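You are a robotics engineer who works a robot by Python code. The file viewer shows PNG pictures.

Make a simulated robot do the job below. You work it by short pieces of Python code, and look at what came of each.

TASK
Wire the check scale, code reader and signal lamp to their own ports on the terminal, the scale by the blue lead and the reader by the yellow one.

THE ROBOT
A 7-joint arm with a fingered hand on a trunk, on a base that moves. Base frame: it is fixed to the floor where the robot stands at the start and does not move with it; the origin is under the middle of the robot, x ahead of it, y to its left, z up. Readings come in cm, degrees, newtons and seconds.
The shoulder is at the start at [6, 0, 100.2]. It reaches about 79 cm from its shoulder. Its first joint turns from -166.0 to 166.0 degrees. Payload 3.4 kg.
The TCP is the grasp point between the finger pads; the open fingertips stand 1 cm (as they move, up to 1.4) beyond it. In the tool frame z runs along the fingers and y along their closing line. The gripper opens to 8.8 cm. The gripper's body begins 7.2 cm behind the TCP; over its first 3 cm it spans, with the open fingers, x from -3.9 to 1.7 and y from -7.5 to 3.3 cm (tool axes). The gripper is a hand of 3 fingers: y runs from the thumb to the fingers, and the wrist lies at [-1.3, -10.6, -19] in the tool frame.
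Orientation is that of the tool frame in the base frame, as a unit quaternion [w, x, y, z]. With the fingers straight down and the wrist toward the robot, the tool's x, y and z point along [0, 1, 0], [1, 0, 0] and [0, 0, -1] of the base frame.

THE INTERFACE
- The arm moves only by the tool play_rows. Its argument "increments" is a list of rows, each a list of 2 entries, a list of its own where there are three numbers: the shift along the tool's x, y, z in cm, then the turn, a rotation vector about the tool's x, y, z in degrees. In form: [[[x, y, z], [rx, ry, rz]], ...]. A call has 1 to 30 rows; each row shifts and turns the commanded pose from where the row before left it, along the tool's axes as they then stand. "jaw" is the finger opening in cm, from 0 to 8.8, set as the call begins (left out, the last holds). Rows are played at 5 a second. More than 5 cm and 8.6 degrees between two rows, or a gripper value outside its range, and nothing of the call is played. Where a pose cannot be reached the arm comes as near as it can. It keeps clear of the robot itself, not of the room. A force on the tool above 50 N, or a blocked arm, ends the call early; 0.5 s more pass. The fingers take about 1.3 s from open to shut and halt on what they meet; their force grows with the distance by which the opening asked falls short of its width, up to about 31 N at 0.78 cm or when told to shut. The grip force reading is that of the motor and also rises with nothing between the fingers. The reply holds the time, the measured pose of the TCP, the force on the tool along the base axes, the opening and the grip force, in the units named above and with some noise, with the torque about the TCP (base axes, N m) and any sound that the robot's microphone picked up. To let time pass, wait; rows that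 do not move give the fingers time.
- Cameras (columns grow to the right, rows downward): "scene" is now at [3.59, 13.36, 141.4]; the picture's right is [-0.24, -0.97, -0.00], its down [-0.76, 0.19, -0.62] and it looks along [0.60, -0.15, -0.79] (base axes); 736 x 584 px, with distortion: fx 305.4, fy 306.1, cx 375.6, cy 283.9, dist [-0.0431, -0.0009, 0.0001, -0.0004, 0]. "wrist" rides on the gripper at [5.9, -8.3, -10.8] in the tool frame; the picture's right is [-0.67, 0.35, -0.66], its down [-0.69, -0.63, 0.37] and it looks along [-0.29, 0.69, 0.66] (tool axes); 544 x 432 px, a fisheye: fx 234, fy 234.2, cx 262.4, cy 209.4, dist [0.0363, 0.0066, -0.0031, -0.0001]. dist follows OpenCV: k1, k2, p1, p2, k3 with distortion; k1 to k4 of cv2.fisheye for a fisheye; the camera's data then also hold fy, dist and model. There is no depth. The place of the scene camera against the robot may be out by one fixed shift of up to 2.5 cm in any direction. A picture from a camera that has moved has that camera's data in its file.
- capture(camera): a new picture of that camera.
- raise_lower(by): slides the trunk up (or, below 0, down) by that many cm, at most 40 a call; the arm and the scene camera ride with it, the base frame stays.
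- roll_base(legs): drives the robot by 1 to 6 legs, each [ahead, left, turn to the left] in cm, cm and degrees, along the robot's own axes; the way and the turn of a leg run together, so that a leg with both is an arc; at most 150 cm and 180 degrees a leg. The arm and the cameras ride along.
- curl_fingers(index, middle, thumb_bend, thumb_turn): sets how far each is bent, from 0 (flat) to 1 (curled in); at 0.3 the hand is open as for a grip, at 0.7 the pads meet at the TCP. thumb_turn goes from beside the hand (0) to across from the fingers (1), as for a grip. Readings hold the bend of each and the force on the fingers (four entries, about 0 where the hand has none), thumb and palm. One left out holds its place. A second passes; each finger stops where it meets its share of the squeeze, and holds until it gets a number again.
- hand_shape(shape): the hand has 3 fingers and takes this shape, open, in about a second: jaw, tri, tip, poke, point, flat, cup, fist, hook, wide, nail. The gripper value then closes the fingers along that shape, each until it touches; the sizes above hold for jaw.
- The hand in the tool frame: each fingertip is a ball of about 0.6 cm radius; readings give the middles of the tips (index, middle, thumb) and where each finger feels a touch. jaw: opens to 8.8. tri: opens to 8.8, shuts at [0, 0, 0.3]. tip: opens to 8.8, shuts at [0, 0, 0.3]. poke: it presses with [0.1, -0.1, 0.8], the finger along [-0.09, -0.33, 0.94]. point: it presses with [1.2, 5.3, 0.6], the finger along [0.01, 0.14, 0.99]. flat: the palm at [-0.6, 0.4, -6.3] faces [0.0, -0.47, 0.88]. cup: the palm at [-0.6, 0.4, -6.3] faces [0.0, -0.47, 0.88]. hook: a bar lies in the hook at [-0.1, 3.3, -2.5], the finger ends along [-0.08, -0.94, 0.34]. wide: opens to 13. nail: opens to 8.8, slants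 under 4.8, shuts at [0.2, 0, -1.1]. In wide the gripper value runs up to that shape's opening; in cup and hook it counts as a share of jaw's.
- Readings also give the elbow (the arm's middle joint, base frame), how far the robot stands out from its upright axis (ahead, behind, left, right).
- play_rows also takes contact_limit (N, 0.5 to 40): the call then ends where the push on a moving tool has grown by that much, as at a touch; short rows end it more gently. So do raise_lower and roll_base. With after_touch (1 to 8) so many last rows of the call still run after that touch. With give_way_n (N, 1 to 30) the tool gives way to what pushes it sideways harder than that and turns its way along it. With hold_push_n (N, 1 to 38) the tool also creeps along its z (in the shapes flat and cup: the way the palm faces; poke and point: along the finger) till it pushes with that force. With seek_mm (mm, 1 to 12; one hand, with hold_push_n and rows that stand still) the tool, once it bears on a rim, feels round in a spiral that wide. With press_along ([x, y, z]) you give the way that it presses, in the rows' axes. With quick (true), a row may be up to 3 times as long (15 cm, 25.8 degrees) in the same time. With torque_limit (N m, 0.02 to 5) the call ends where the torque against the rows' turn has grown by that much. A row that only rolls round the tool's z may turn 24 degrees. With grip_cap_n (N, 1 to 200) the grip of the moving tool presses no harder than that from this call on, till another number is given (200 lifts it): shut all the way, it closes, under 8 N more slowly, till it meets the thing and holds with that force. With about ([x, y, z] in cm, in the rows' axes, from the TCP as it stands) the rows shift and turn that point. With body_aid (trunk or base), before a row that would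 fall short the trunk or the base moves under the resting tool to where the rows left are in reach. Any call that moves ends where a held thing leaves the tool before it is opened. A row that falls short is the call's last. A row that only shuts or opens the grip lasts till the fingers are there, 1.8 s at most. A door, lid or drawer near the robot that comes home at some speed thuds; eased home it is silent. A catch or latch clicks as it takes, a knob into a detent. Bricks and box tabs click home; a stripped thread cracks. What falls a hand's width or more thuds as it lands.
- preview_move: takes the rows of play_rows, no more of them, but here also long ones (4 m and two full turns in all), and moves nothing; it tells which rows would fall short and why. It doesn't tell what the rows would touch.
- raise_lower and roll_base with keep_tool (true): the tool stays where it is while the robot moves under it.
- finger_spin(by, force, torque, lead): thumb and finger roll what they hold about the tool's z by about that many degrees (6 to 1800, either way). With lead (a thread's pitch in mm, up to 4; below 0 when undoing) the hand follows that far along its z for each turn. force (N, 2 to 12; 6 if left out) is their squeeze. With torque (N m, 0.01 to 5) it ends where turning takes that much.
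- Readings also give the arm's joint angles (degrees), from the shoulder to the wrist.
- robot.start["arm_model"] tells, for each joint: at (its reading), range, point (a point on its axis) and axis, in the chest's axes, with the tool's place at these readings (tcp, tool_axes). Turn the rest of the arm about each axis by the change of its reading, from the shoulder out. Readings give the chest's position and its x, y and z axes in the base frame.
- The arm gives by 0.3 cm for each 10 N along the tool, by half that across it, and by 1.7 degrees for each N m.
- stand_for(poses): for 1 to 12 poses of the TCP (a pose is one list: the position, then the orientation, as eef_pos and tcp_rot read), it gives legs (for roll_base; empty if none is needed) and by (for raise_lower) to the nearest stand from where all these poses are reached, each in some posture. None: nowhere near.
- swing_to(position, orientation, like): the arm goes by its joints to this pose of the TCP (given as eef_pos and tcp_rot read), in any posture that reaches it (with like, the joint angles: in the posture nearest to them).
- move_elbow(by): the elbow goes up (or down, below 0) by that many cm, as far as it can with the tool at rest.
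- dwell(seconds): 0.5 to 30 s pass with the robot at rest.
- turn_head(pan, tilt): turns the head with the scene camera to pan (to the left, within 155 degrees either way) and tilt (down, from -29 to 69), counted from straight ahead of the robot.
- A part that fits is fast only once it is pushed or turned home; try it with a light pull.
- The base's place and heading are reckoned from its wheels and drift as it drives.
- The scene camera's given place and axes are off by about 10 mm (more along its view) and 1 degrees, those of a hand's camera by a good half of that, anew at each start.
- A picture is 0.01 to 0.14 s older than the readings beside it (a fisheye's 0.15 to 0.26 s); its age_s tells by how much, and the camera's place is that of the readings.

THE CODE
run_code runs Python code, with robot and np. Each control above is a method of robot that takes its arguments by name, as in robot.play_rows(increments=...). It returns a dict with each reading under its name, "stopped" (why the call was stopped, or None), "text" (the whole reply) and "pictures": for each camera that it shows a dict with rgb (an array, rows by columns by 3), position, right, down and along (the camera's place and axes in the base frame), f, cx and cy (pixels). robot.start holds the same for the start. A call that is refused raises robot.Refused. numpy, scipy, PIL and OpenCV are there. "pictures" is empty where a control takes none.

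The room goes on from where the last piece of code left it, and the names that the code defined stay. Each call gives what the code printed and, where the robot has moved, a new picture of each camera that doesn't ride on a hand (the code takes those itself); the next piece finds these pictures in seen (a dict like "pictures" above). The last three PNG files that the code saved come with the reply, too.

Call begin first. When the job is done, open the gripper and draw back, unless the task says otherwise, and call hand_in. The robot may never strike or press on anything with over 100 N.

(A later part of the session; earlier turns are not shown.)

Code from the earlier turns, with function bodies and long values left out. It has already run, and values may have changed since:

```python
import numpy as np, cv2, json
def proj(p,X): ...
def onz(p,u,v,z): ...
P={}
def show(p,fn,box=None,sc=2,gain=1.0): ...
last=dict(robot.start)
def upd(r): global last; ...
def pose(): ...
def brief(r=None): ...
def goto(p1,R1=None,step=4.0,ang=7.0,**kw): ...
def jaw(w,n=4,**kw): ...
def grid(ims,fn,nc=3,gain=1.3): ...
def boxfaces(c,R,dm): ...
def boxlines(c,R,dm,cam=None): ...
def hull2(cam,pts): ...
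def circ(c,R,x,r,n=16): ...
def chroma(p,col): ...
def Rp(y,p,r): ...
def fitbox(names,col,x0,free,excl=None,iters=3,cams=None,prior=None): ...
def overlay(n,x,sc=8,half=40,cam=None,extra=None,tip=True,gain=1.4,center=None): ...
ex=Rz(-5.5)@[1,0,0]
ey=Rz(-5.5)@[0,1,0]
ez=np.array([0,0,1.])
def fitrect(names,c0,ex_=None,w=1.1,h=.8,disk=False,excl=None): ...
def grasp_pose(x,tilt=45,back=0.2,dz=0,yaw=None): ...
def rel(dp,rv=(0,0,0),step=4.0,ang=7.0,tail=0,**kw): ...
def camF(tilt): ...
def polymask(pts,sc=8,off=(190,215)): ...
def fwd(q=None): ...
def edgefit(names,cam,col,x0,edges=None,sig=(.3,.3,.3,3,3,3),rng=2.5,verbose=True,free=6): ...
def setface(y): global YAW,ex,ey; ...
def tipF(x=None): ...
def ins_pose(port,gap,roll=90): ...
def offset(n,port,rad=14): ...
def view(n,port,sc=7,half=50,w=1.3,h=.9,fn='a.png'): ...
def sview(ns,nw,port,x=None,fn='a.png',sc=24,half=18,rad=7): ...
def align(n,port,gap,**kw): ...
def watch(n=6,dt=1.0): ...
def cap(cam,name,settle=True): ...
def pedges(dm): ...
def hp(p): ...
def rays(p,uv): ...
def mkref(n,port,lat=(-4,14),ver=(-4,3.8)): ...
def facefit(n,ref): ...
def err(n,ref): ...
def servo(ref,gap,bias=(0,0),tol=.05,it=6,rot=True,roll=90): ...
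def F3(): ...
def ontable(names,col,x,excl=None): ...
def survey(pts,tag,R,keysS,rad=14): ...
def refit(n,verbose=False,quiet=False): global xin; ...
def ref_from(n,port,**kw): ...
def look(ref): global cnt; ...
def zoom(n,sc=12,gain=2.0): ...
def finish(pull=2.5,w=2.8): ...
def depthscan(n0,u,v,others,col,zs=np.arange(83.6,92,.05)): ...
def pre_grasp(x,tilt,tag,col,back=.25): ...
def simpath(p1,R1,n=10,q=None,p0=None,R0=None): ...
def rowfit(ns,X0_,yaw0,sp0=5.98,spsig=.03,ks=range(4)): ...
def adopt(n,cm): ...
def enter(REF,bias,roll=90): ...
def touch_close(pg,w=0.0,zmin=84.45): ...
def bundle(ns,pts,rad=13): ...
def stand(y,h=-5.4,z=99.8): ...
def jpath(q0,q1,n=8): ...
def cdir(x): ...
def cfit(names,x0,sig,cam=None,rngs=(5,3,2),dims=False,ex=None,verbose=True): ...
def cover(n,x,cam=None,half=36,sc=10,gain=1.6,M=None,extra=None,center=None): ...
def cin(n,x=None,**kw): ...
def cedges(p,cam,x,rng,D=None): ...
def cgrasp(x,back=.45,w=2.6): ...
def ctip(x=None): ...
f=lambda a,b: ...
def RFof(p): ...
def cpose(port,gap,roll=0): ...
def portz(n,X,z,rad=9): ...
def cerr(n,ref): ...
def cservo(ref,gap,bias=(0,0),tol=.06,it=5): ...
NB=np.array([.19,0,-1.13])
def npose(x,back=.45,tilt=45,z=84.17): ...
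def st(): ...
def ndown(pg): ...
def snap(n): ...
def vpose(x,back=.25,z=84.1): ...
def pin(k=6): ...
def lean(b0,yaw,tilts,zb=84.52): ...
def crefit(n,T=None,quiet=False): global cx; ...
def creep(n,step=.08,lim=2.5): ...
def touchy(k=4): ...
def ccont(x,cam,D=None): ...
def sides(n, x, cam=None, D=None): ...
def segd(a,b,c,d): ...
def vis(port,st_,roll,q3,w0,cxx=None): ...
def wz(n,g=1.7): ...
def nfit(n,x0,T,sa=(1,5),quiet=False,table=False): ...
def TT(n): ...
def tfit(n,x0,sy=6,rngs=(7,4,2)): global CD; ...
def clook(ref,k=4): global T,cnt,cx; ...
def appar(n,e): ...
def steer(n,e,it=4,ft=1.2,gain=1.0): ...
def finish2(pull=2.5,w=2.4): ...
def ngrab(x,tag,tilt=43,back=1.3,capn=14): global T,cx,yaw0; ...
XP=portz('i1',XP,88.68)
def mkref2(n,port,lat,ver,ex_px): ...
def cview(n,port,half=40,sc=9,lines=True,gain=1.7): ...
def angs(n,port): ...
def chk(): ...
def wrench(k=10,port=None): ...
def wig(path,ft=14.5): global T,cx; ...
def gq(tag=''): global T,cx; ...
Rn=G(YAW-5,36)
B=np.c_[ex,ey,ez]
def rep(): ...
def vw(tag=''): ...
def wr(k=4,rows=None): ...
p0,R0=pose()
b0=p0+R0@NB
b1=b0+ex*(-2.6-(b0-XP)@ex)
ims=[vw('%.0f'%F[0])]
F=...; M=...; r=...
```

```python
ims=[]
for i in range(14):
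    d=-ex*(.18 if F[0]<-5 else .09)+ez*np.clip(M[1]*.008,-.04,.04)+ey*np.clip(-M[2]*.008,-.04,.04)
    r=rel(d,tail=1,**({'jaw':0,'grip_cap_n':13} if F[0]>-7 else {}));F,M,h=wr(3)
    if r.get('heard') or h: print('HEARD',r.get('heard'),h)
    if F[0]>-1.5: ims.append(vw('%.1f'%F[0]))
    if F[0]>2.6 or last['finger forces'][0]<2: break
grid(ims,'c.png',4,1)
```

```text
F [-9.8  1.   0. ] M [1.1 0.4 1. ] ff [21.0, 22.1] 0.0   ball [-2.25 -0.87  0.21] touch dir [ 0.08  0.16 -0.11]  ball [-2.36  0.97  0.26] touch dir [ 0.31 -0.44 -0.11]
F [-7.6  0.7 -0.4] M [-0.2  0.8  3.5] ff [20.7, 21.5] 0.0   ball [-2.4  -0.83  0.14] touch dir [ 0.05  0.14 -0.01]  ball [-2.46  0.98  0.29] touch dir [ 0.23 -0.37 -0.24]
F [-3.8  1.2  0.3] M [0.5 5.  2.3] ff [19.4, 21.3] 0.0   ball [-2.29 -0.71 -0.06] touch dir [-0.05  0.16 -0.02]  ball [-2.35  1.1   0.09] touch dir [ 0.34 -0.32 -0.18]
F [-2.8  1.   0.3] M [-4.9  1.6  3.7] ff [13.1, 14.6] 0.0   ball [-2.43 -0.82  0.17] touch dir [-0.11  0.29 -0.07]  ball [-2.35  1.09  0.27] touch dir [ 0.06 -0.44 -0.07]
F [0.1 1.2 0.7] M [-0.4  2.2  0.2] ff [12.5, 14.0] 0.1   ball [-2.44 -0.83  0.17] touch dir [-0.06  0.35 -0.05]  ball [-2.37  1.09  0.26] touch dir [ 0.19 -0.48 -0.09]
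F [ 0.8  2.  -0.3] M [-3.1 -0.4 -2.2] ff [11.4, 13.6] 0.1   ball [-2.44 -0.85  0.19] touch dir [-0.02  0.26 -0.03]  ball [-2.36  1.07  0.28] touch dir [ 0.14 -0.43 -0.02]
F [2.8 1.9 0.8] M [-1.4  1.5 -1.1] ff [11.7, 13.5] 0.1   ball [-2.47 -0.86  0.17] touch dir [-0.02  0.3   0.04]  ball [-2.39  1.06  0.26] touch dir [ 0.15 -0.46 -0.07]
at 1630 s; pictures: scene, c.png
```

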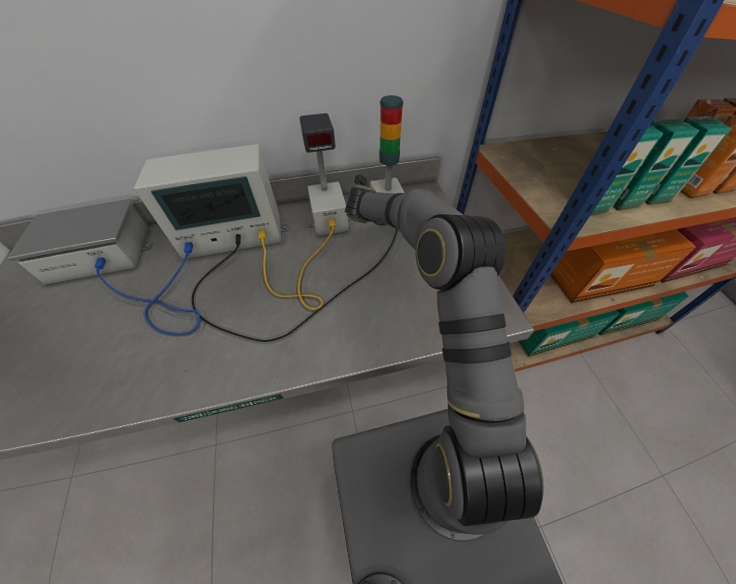

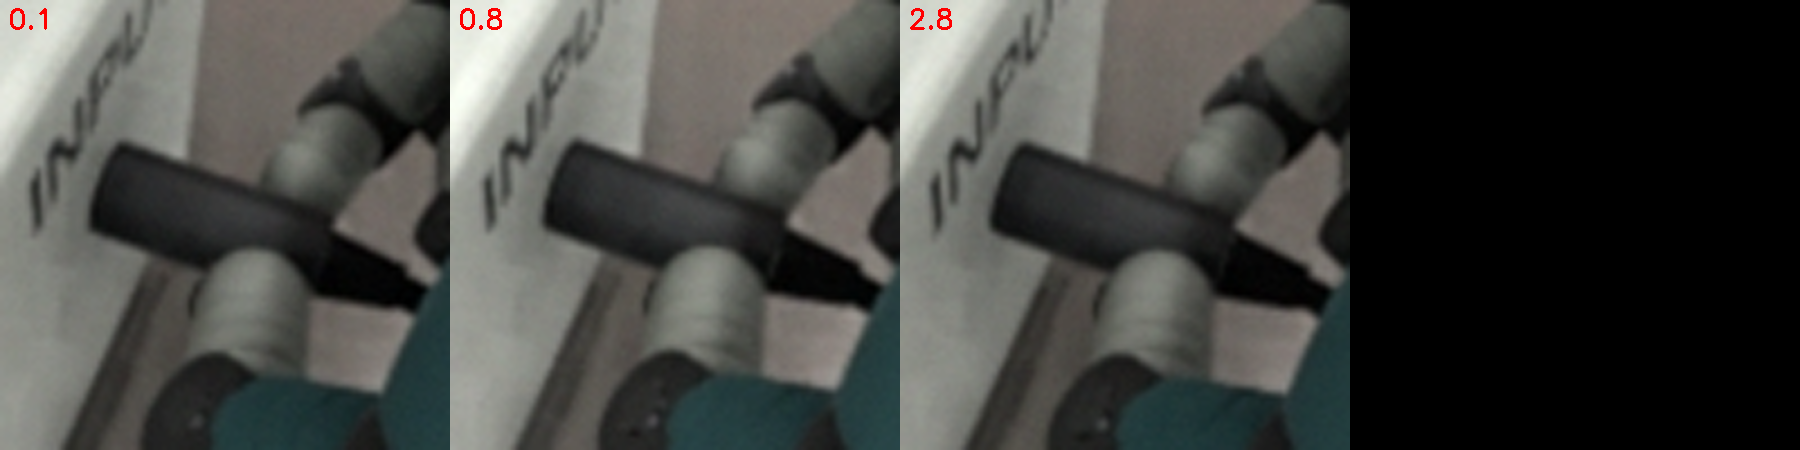

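```python
for i in range(8):
    r=rel(ex*.13+ey*np.clip(F[1]*.02,-.04,.04),tail=1);F,M,h=wr(3)
    if F[0]<-5: break
rel(-ex*.12,tail=2);print(F3())
ims=[vw('held')]
r=jaw(2.6,7);st();print(r.get('heard'));ims.append(vw('open'))
zt=pose()[1][:,2]
rel(-zt*1.5+ez*1,step=.4,contact_limit=3);ims.append(vw('up'))
rel(-ex*1+ez*2,step=1,contact_limit=4);brief();ims.append(vw('clear'))
grid(ims,'c.png',4,1)
cap('wrist','a6');show(P['a6'],'w.png',sc=2,gain=1.5)
```

```text
F [2.2 1.9 1.3] M [0.9 5.3 2.3] ff [11.9, 13.6] 0.0   ball [-2.45 -0.87  0.16] touch dir [-0.11  0.26 -0.04]  ball [-2.46  1.08  0.23] touch dir [ 0.13 -0.47 -0.19]
F [-0.7  0.3  0.7] M [-1.1  1.9 -1.2] ff [12.5, 12.7] 0.0   ball [-2.4  -0.84  0.17] touch dir [ 0.11  0.23 -0.06]  ball [-2.48  1.04  0.24] touch dir [ 0.2  -0.39 -0.02]
F [-2.8  0.   0.3] M [ 1.5  0.6 -2.3] ff [12.9, 12.8] 0.1   ball [-2.45 -0.89  0.1 ] touch dir [0.07 0.25 0.07]  ball [-2.53  1.    0.17] touch dir [ 0.14 -0.4  -0.05]
F [-6.  -0.7 -0.2] M [ 1.7 -1.3  0.1] ff [13.0, 13.6] 0.1   ball [-2.25 -0.76  0.19] touch dir [ 0.06  0.32 -0.1 ]  ball [-2.41  1.14  0.29] touch dir [ 0.13 -0.39 -0.13]
[-4.1 -0.3  0.1]
[ 62.76 -94.29  87.59] F [-0.94, -0.04, 0.73] ff [0.0, 0.9, 0.1, 0.0, 0.0, 0.0] tips [0.24, 2.0, -1.12] [0.19, -1.96, -1.11] touch [None, [-1.17, -0.13, -2.07], None] w 2.7 0.1
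None
{'t': 1642.5, 'stopped': None, 'eef_pos': [60.71, -93.89, 91.81], 'tcp_rot': [0.025, 0.947, -0.083, 0.309], 'ft_force': [0.0, 0.0, -0.3], 'torque': [0.01, 0.0, 0.01], 'width': 2.7, 'gripper_force': 0.0, 'joint angles': [11.6, 41.9, 24.6, 77.9, 105.4, -60.0, -29.4], 'elbow': [21.5, -85.43, 116.93]}
at 1643 s; pictures: scene, c.png, w.png
```

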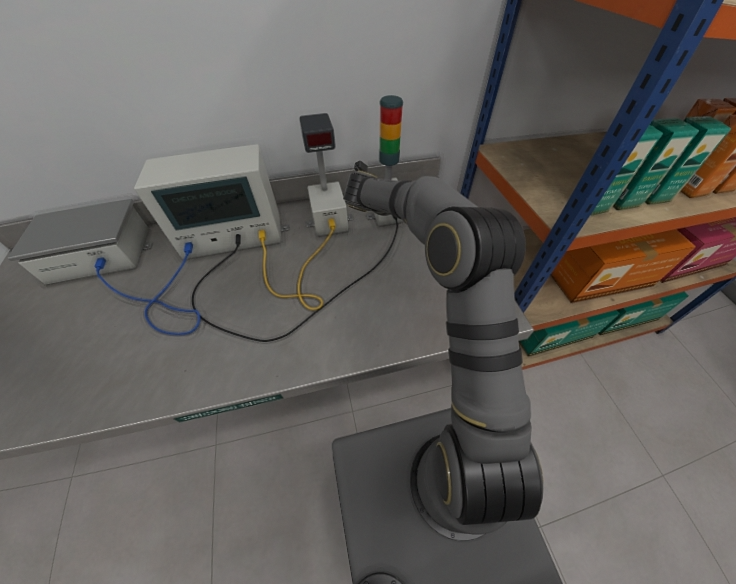

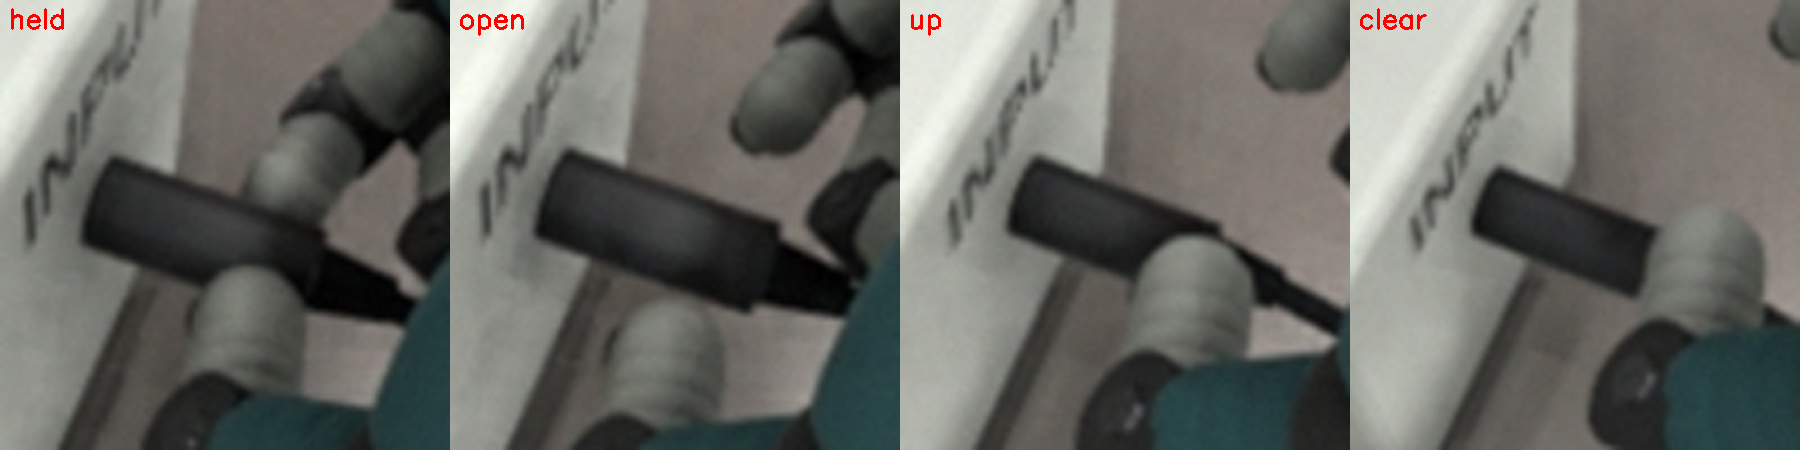

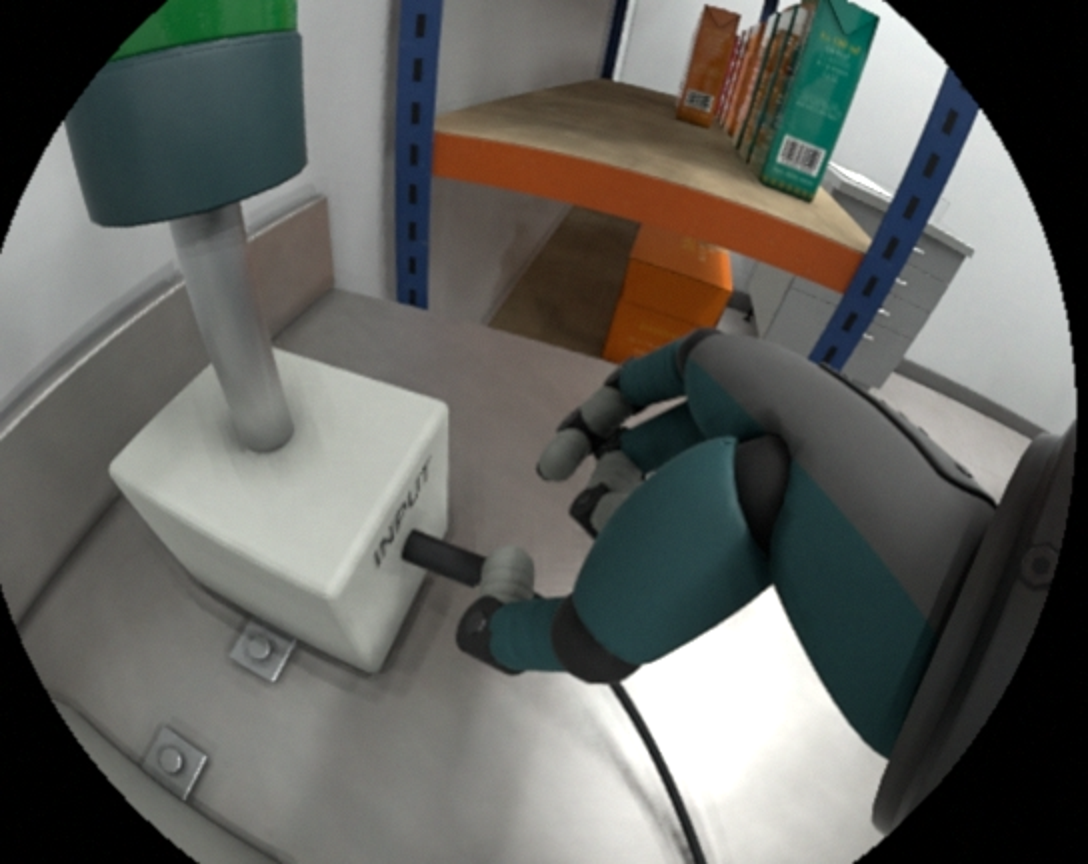

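```python
rel(-ex*9+ez*2,step=1.5,contact_limit=5);rel(-ex*4+ez*5+ey*2,step=2,contact_limit=5);brief()
s=cap('scene','s1');show(s,'s.png',box=(0,90,460,360),sc=4,gain=1.3)
cap('wrist','a7');show(P['a7'],'w.png',sc=2,gain=1.5)
print({k:v for k,v in last.items() if k not in('text','pictures')})
```

```text
{'t': 1650.3, 'stopped': None, 'eef_pos': [47.91, -90.94, 98.73], 'tcp_rot': [0.026, 0.947, -0.083, 0.309], 'ft_force': [0.2, -0.1, -0.5], 'torque': [0.02, 0.02, -0.03], 'width': 2.7, 'gripper_force': 0.2, 'joint angles': [17.5, 8.2, 29.0, 111.2, 117.3, -57.3, -28.1], 'elbow': [8.9, -82.26, 124.89]}
{'stopped': None, 't': 1651.3, 'eef_pos': [47.92, -90.91, 98.71], 'tcp_rot': [0.026, 0.947, -0.083, 0.309], 'ft_force': [0.0, 0.0, 0.3], 'mean force': [0.12, -0.08, -0.25], 'torque': [0.0, 0.01, 0.0], 'width': 2.7, 'gripper_force': 0.0, 'shape': 'nail', 'bend': [0.69, 0.93, 0.5, 1.0], 'finger forces': [0.0, 0.0, 0.0, 0.1, 0.0, 0.1], 'fingertips': [[0.24, 2.0, -1.12], [-0.72, -0.28, -3.89], [0.19, -1.96, -1.11]], 'joint angles': [17.5, 8.3, 29.0, 111.2, 117.3, -57.3, -28.1], 'elbow': [8.9, -82.26, 124.89], 'trunk travel left (down, up)': [-47.1, 11.9], 'robot x, y, heading': [-4.02, -80.5, -5.4], 'stands out': [53.1, 27.5, 28.0, 27.9], 'chest position': [-3.76, -80.45, 99.81], 'chest axes': [[0.9954, -0.0959, 0.0003], [0.0959, 0.9954, -0.0006], [-0.0003, 0.0006, 1.0]], 'head pan, tilt': [-14.1, 51.8]}
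at 1651 s; pictures: scene, s.png, w.png
```

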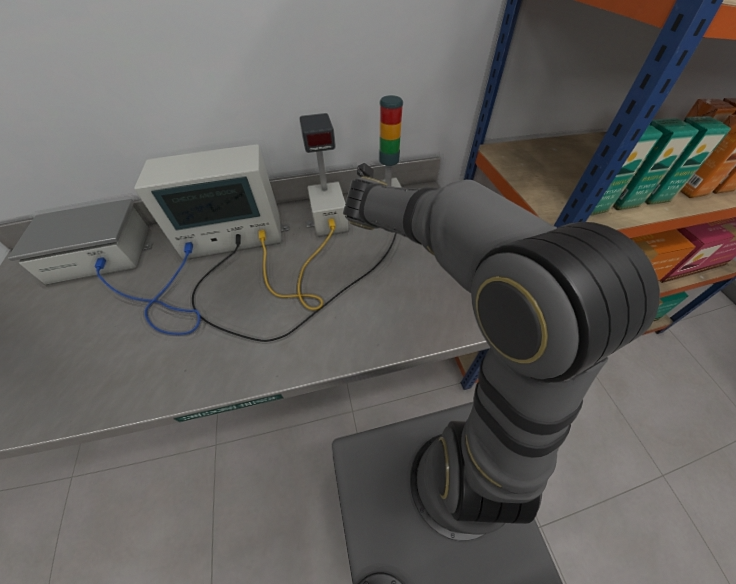

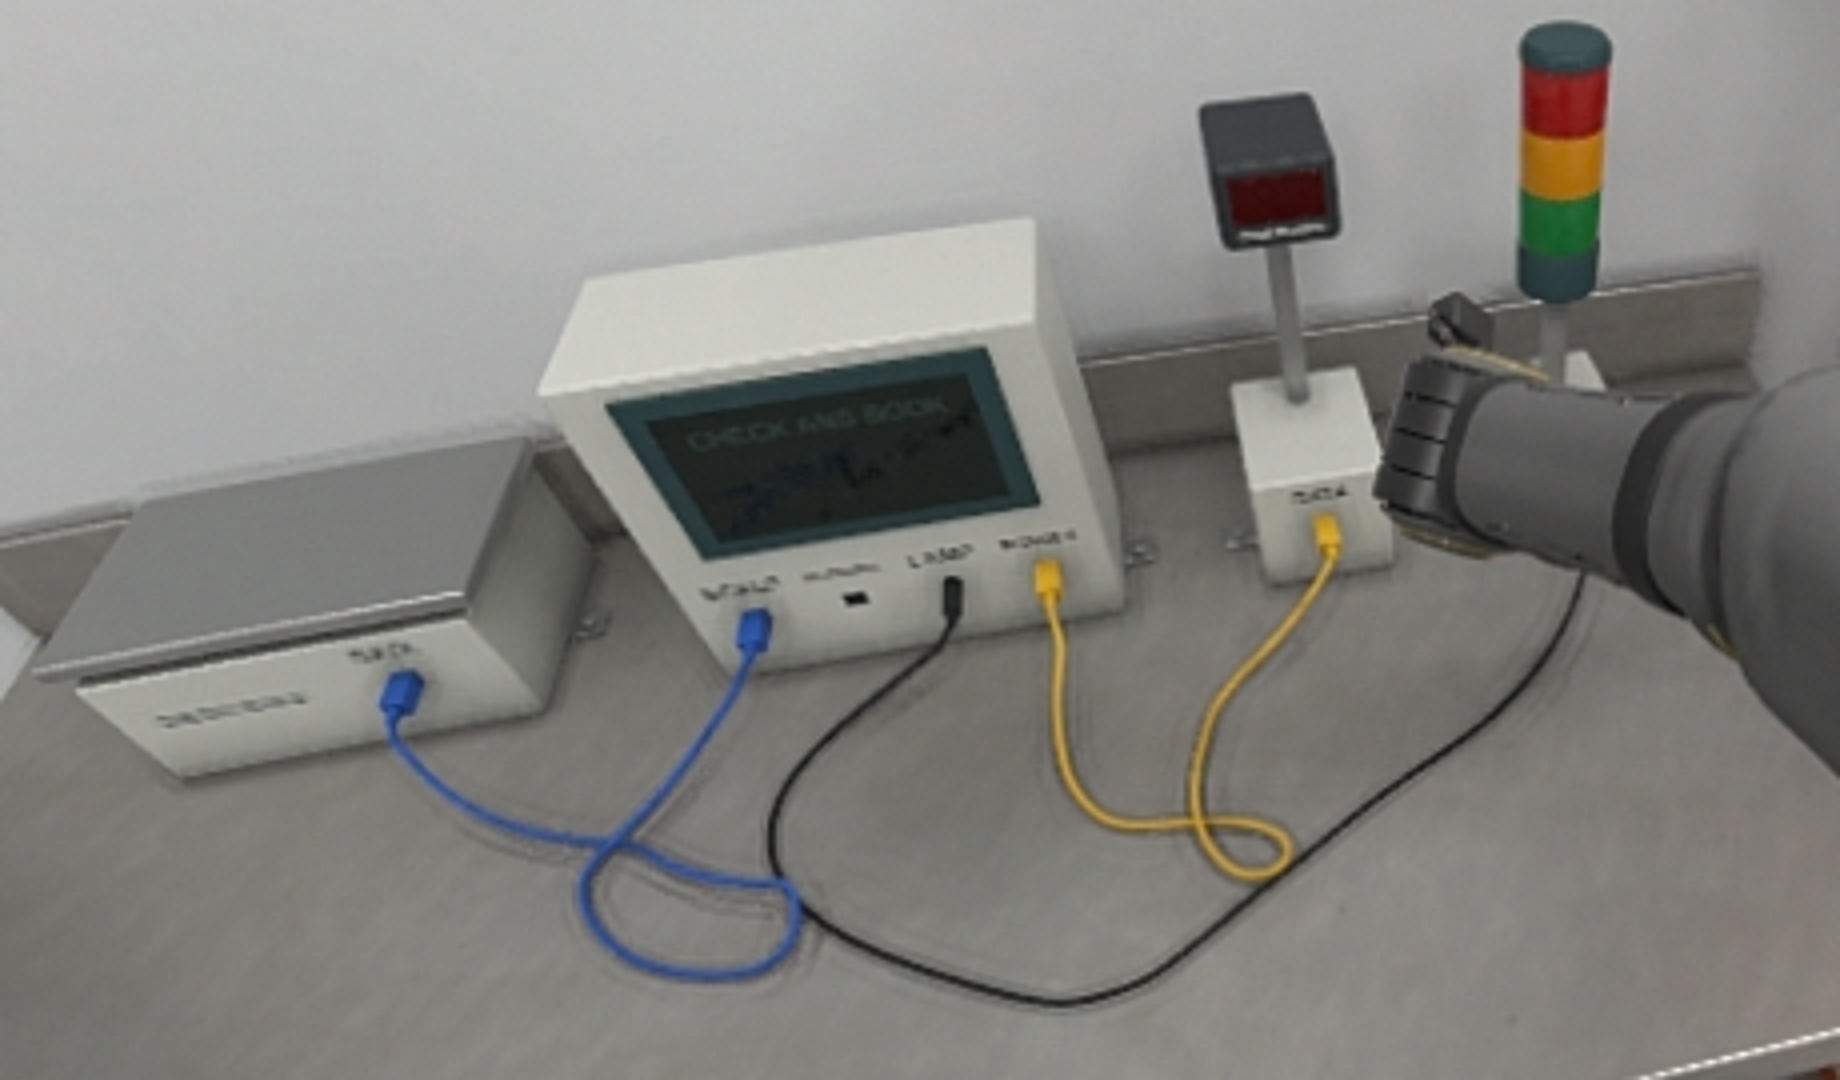

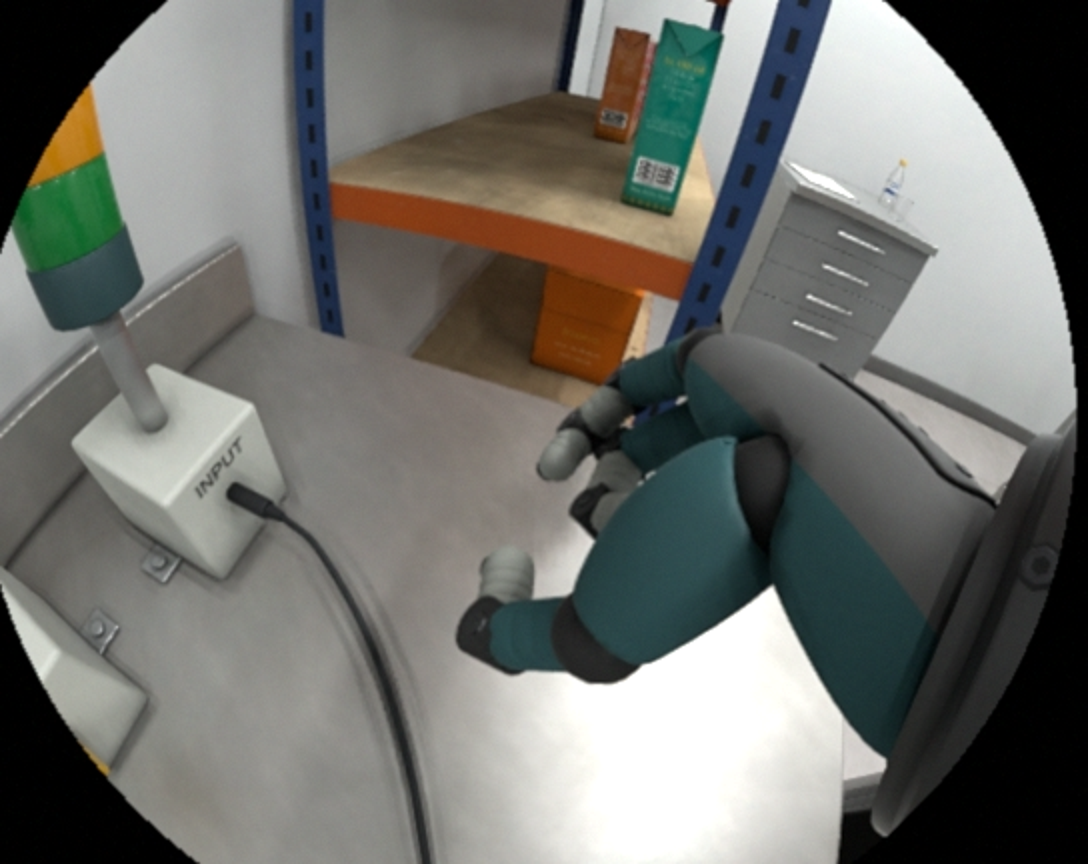

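```python
s=P['s1']
for nm,uv in dict(scale=(405,680),tS=(757,615),tL=(952,583),tR=(1047,568),reader=(1325,522)).items():
    u,v=uv[0]/4,uv[1]/4+90
    try: X=onz(s,(u,v),88.5)
    except Exception as e: X=onz(s,u,v,88.5)
    X=np.array(X).ravel();print(nm,X.round(1),((X-XP)@B).round(1))
print(((pose()[0]-XP)@B).round(1),((P['a7']['position']-XP)@B).round(1))
```

```text
scale [ 69.3 -21.2  88.5] [-1.8 73.1 -0.2]
tS [ 67.5 -42.   88.5] [-1.7 52.1 -0.2]
tL [ 66.2 -53.9  88.5] [-1.9 40.2 -0.2]
tR [ 65.5 -59.7  88.5] [-2.  34.3 -0.2]
reader [ 63.8 -77.5  88.5] [-2.2 16.4 -0.2]
[-16.8   1.7  10. ] [-17.5   9.1  22. ]
at 1651 s; pictures: none, as the robot has not moved
```

```python
rel(ex*6-ez*2,step=1.5,contact_limit=4)
ims=[]
def shot(Y,tag):
    p=cap('wrist','f_'+tag);X=XP+ey*Y-ex*1.2;u,v=proj(p,X)[0].astype(int);h=50
    a=np.pad(np.clip(p['rgb'].astype(float)*1.6,0,255).astype(np.uint8),((60,60),(60,60),(0,0)))[v+60-h:v+60+h,u+60-h:u+60+h]
    im=np.ascontiguousarray(cv2.resize(a,None,fx=5,fy=5,interpolation=cv2.INTER_CUBIC));cv2.putText(im,tag,(8,28),0,.9,(255,0,0),2);ims.append(im)
shot(0,'lamp')
cur=((pose()[0]-XP)@ey)
for Y,tag in((16.4,'reader'),(34.3,'tREADER'),(40.2,'tLAMP'),(52.1,'tSCALE'),(73.1,'scale')):
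    d=Y+1-((pose()[0]-XP)@ey)
    r=upd(robot.roll_base(legs=[[0,float(d),0]]));print(tag,r['stopped'],((pose()[0]-XP)@B).round(1),r['robot x, y, heading'],r.get('heard'))
    if r['stopped']: break
    shot(Y,tag)
grid(ims,'c.png',3,1)
```

```text
reader None [-10.8  17.4   8.1] [-2.32, -65.07, -5.5] None
tREADER None [-10.7  35.1   8. ] [-0.99, -46.95, -5.5] None
tLAMP None [-10.6  41.4   8.1] [-0.01, -40.94, -5.6] None
tSCALE None [-10.6  52.9   7.9] [0.76, -29.93, -5.6] None
scale None [-10.4  74.2   8. ] [2.99, -8.33, -5.4] None
at 1665 s; pictures: scene, c.png
```

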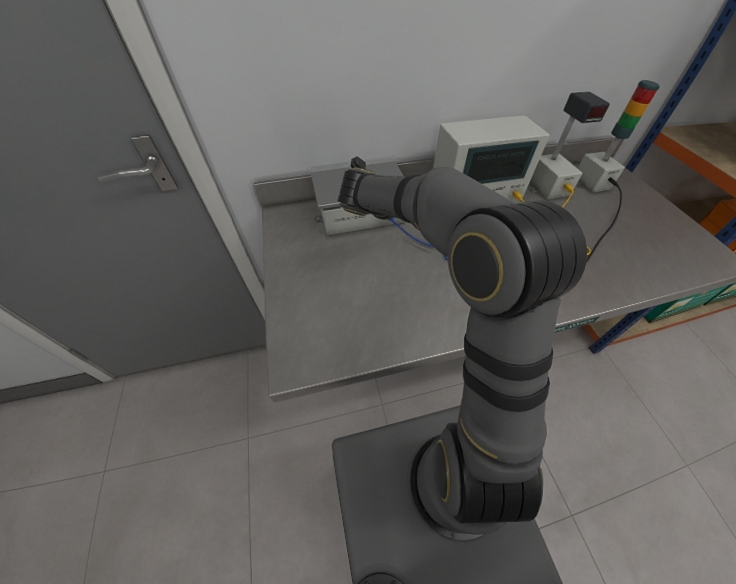

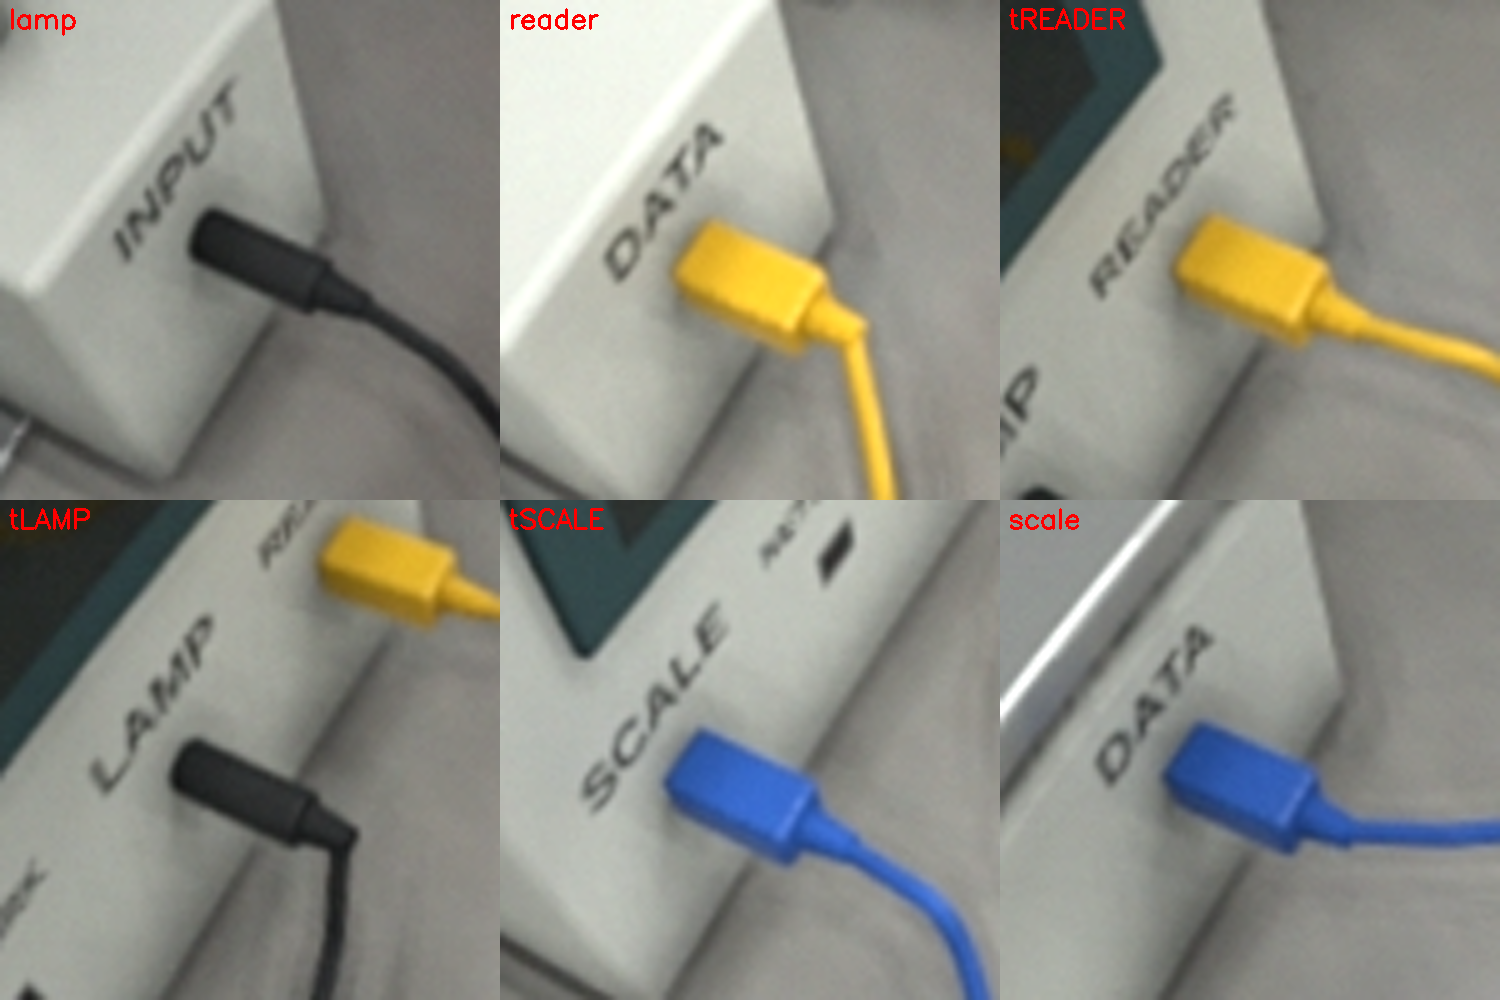

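```python
rel(-ex*8+ez*7,step=2,contact_limit=5)
upd(robot.hand_shape(shape='jaw'));jaw(8.8,5)
r=upd(robot.roll_base(legs=[[-8,0,0]]));print(r['stopped'])
upd(robot.turn_head(pan=-35,tilt=45));upd(robot.dwell(seconds=2));brief()
s=cap('scene','s2');show(s,'s.png',box=(150,80,650,400),sc=3,gain=1.3)
cap('wrist','a8');show(P['a8'],'w.png',sc=2,gain=1.5)
```

```text
None
{'t': 1677.3, 'stopped': None, 'eef_pos': [44.68, -17.93, 103.82], 'tcp_rot': [0.025, 0.947, -0.082, 0.309], 'ft_force': [0.2, 0.0, -0.1], 'torque': [-0.01, 0.01, 0.03], 'width': 8.06, 'gripper_force': 0.0, 'joint angles': [18.5, -0.4, 28.8, 110.4, 126.0, -59.6, -38.1], 'elbow': [4.14, -8.0, 126.05]}
at 1680 s; pictures: scene, s.png, w.png
```

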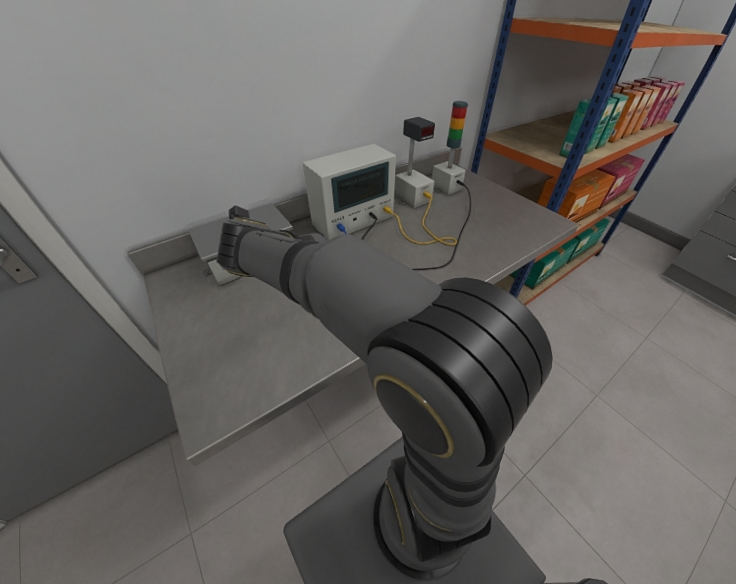

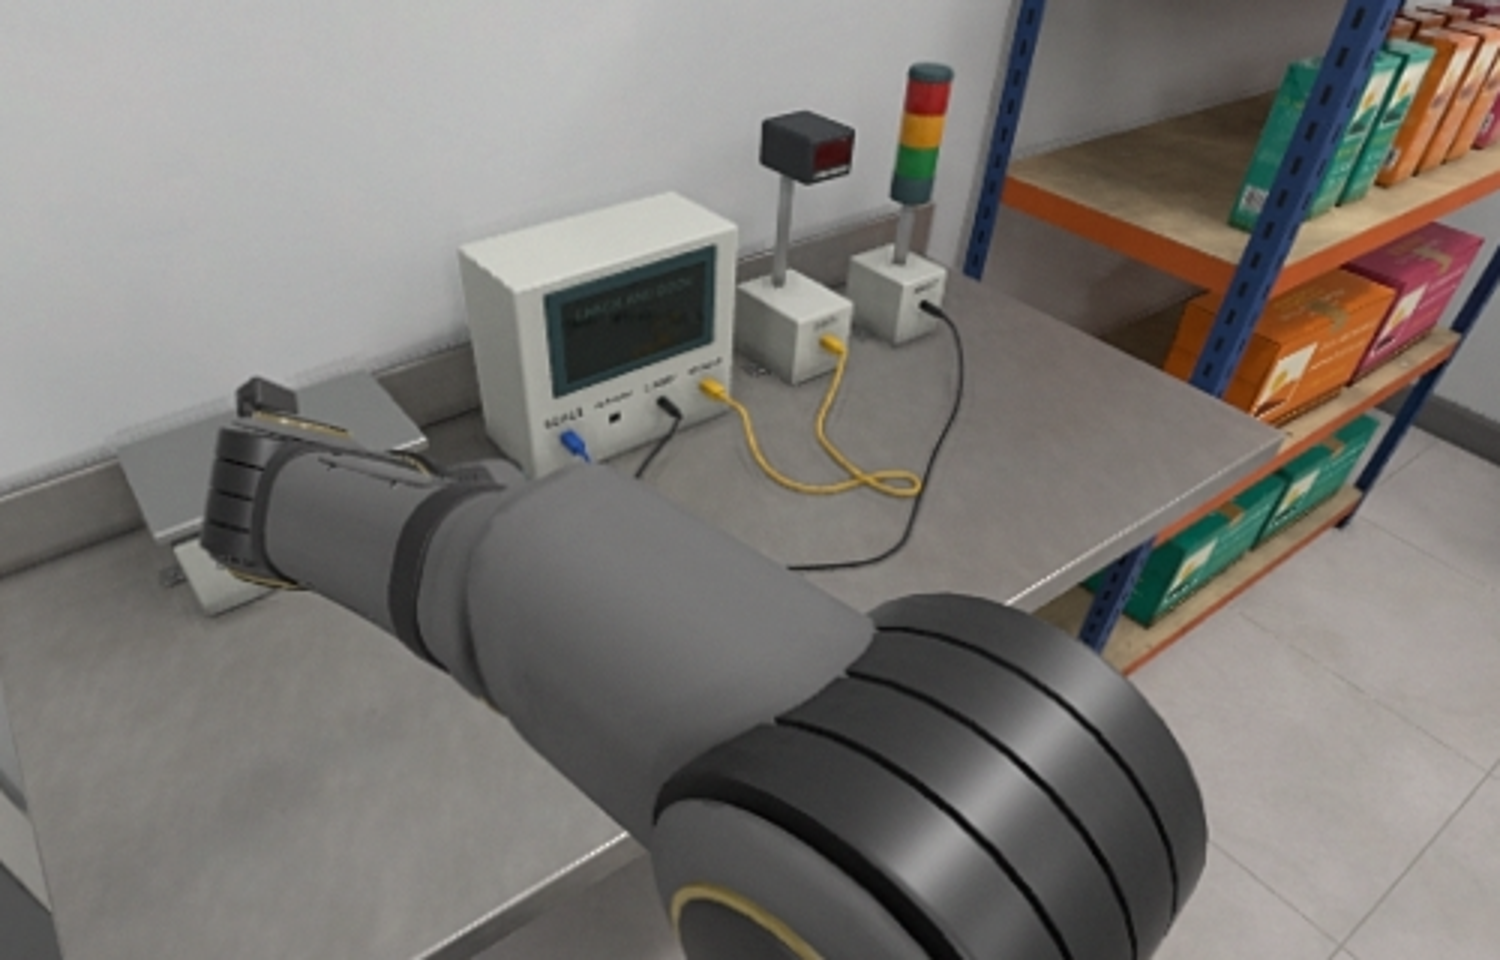

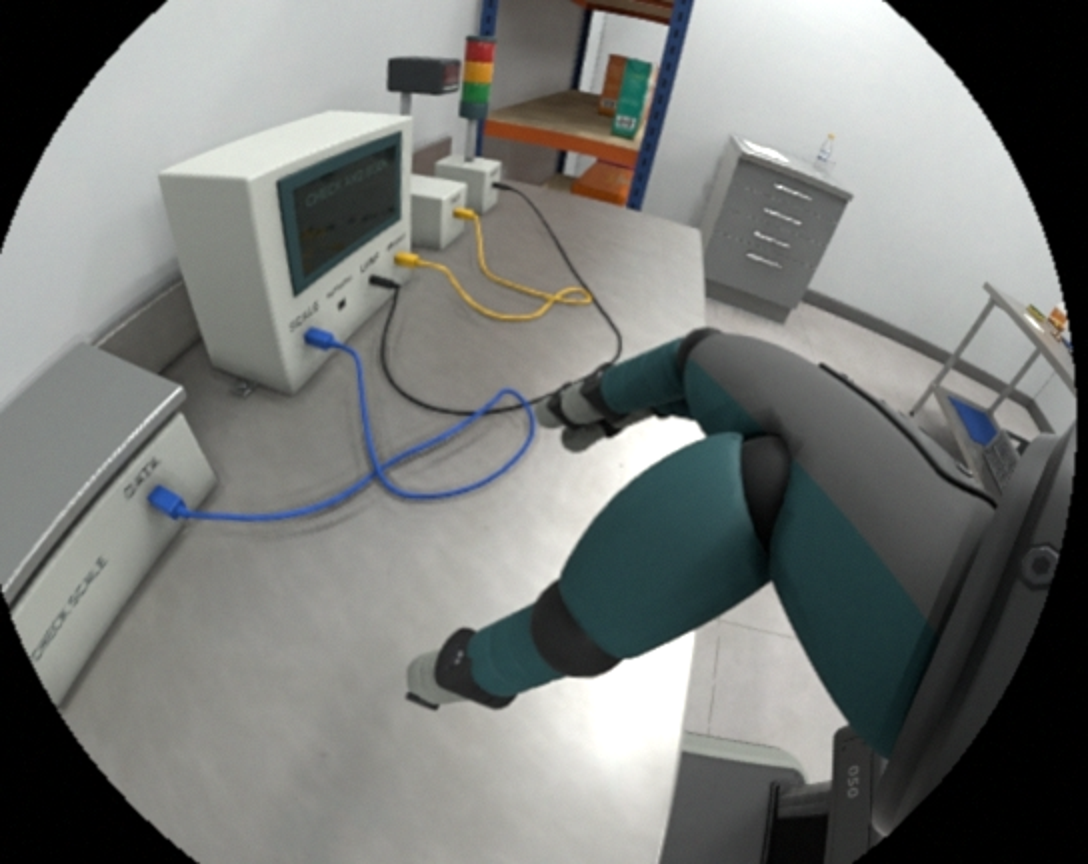

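Request:
hand_in()

```text
Handed in.
```

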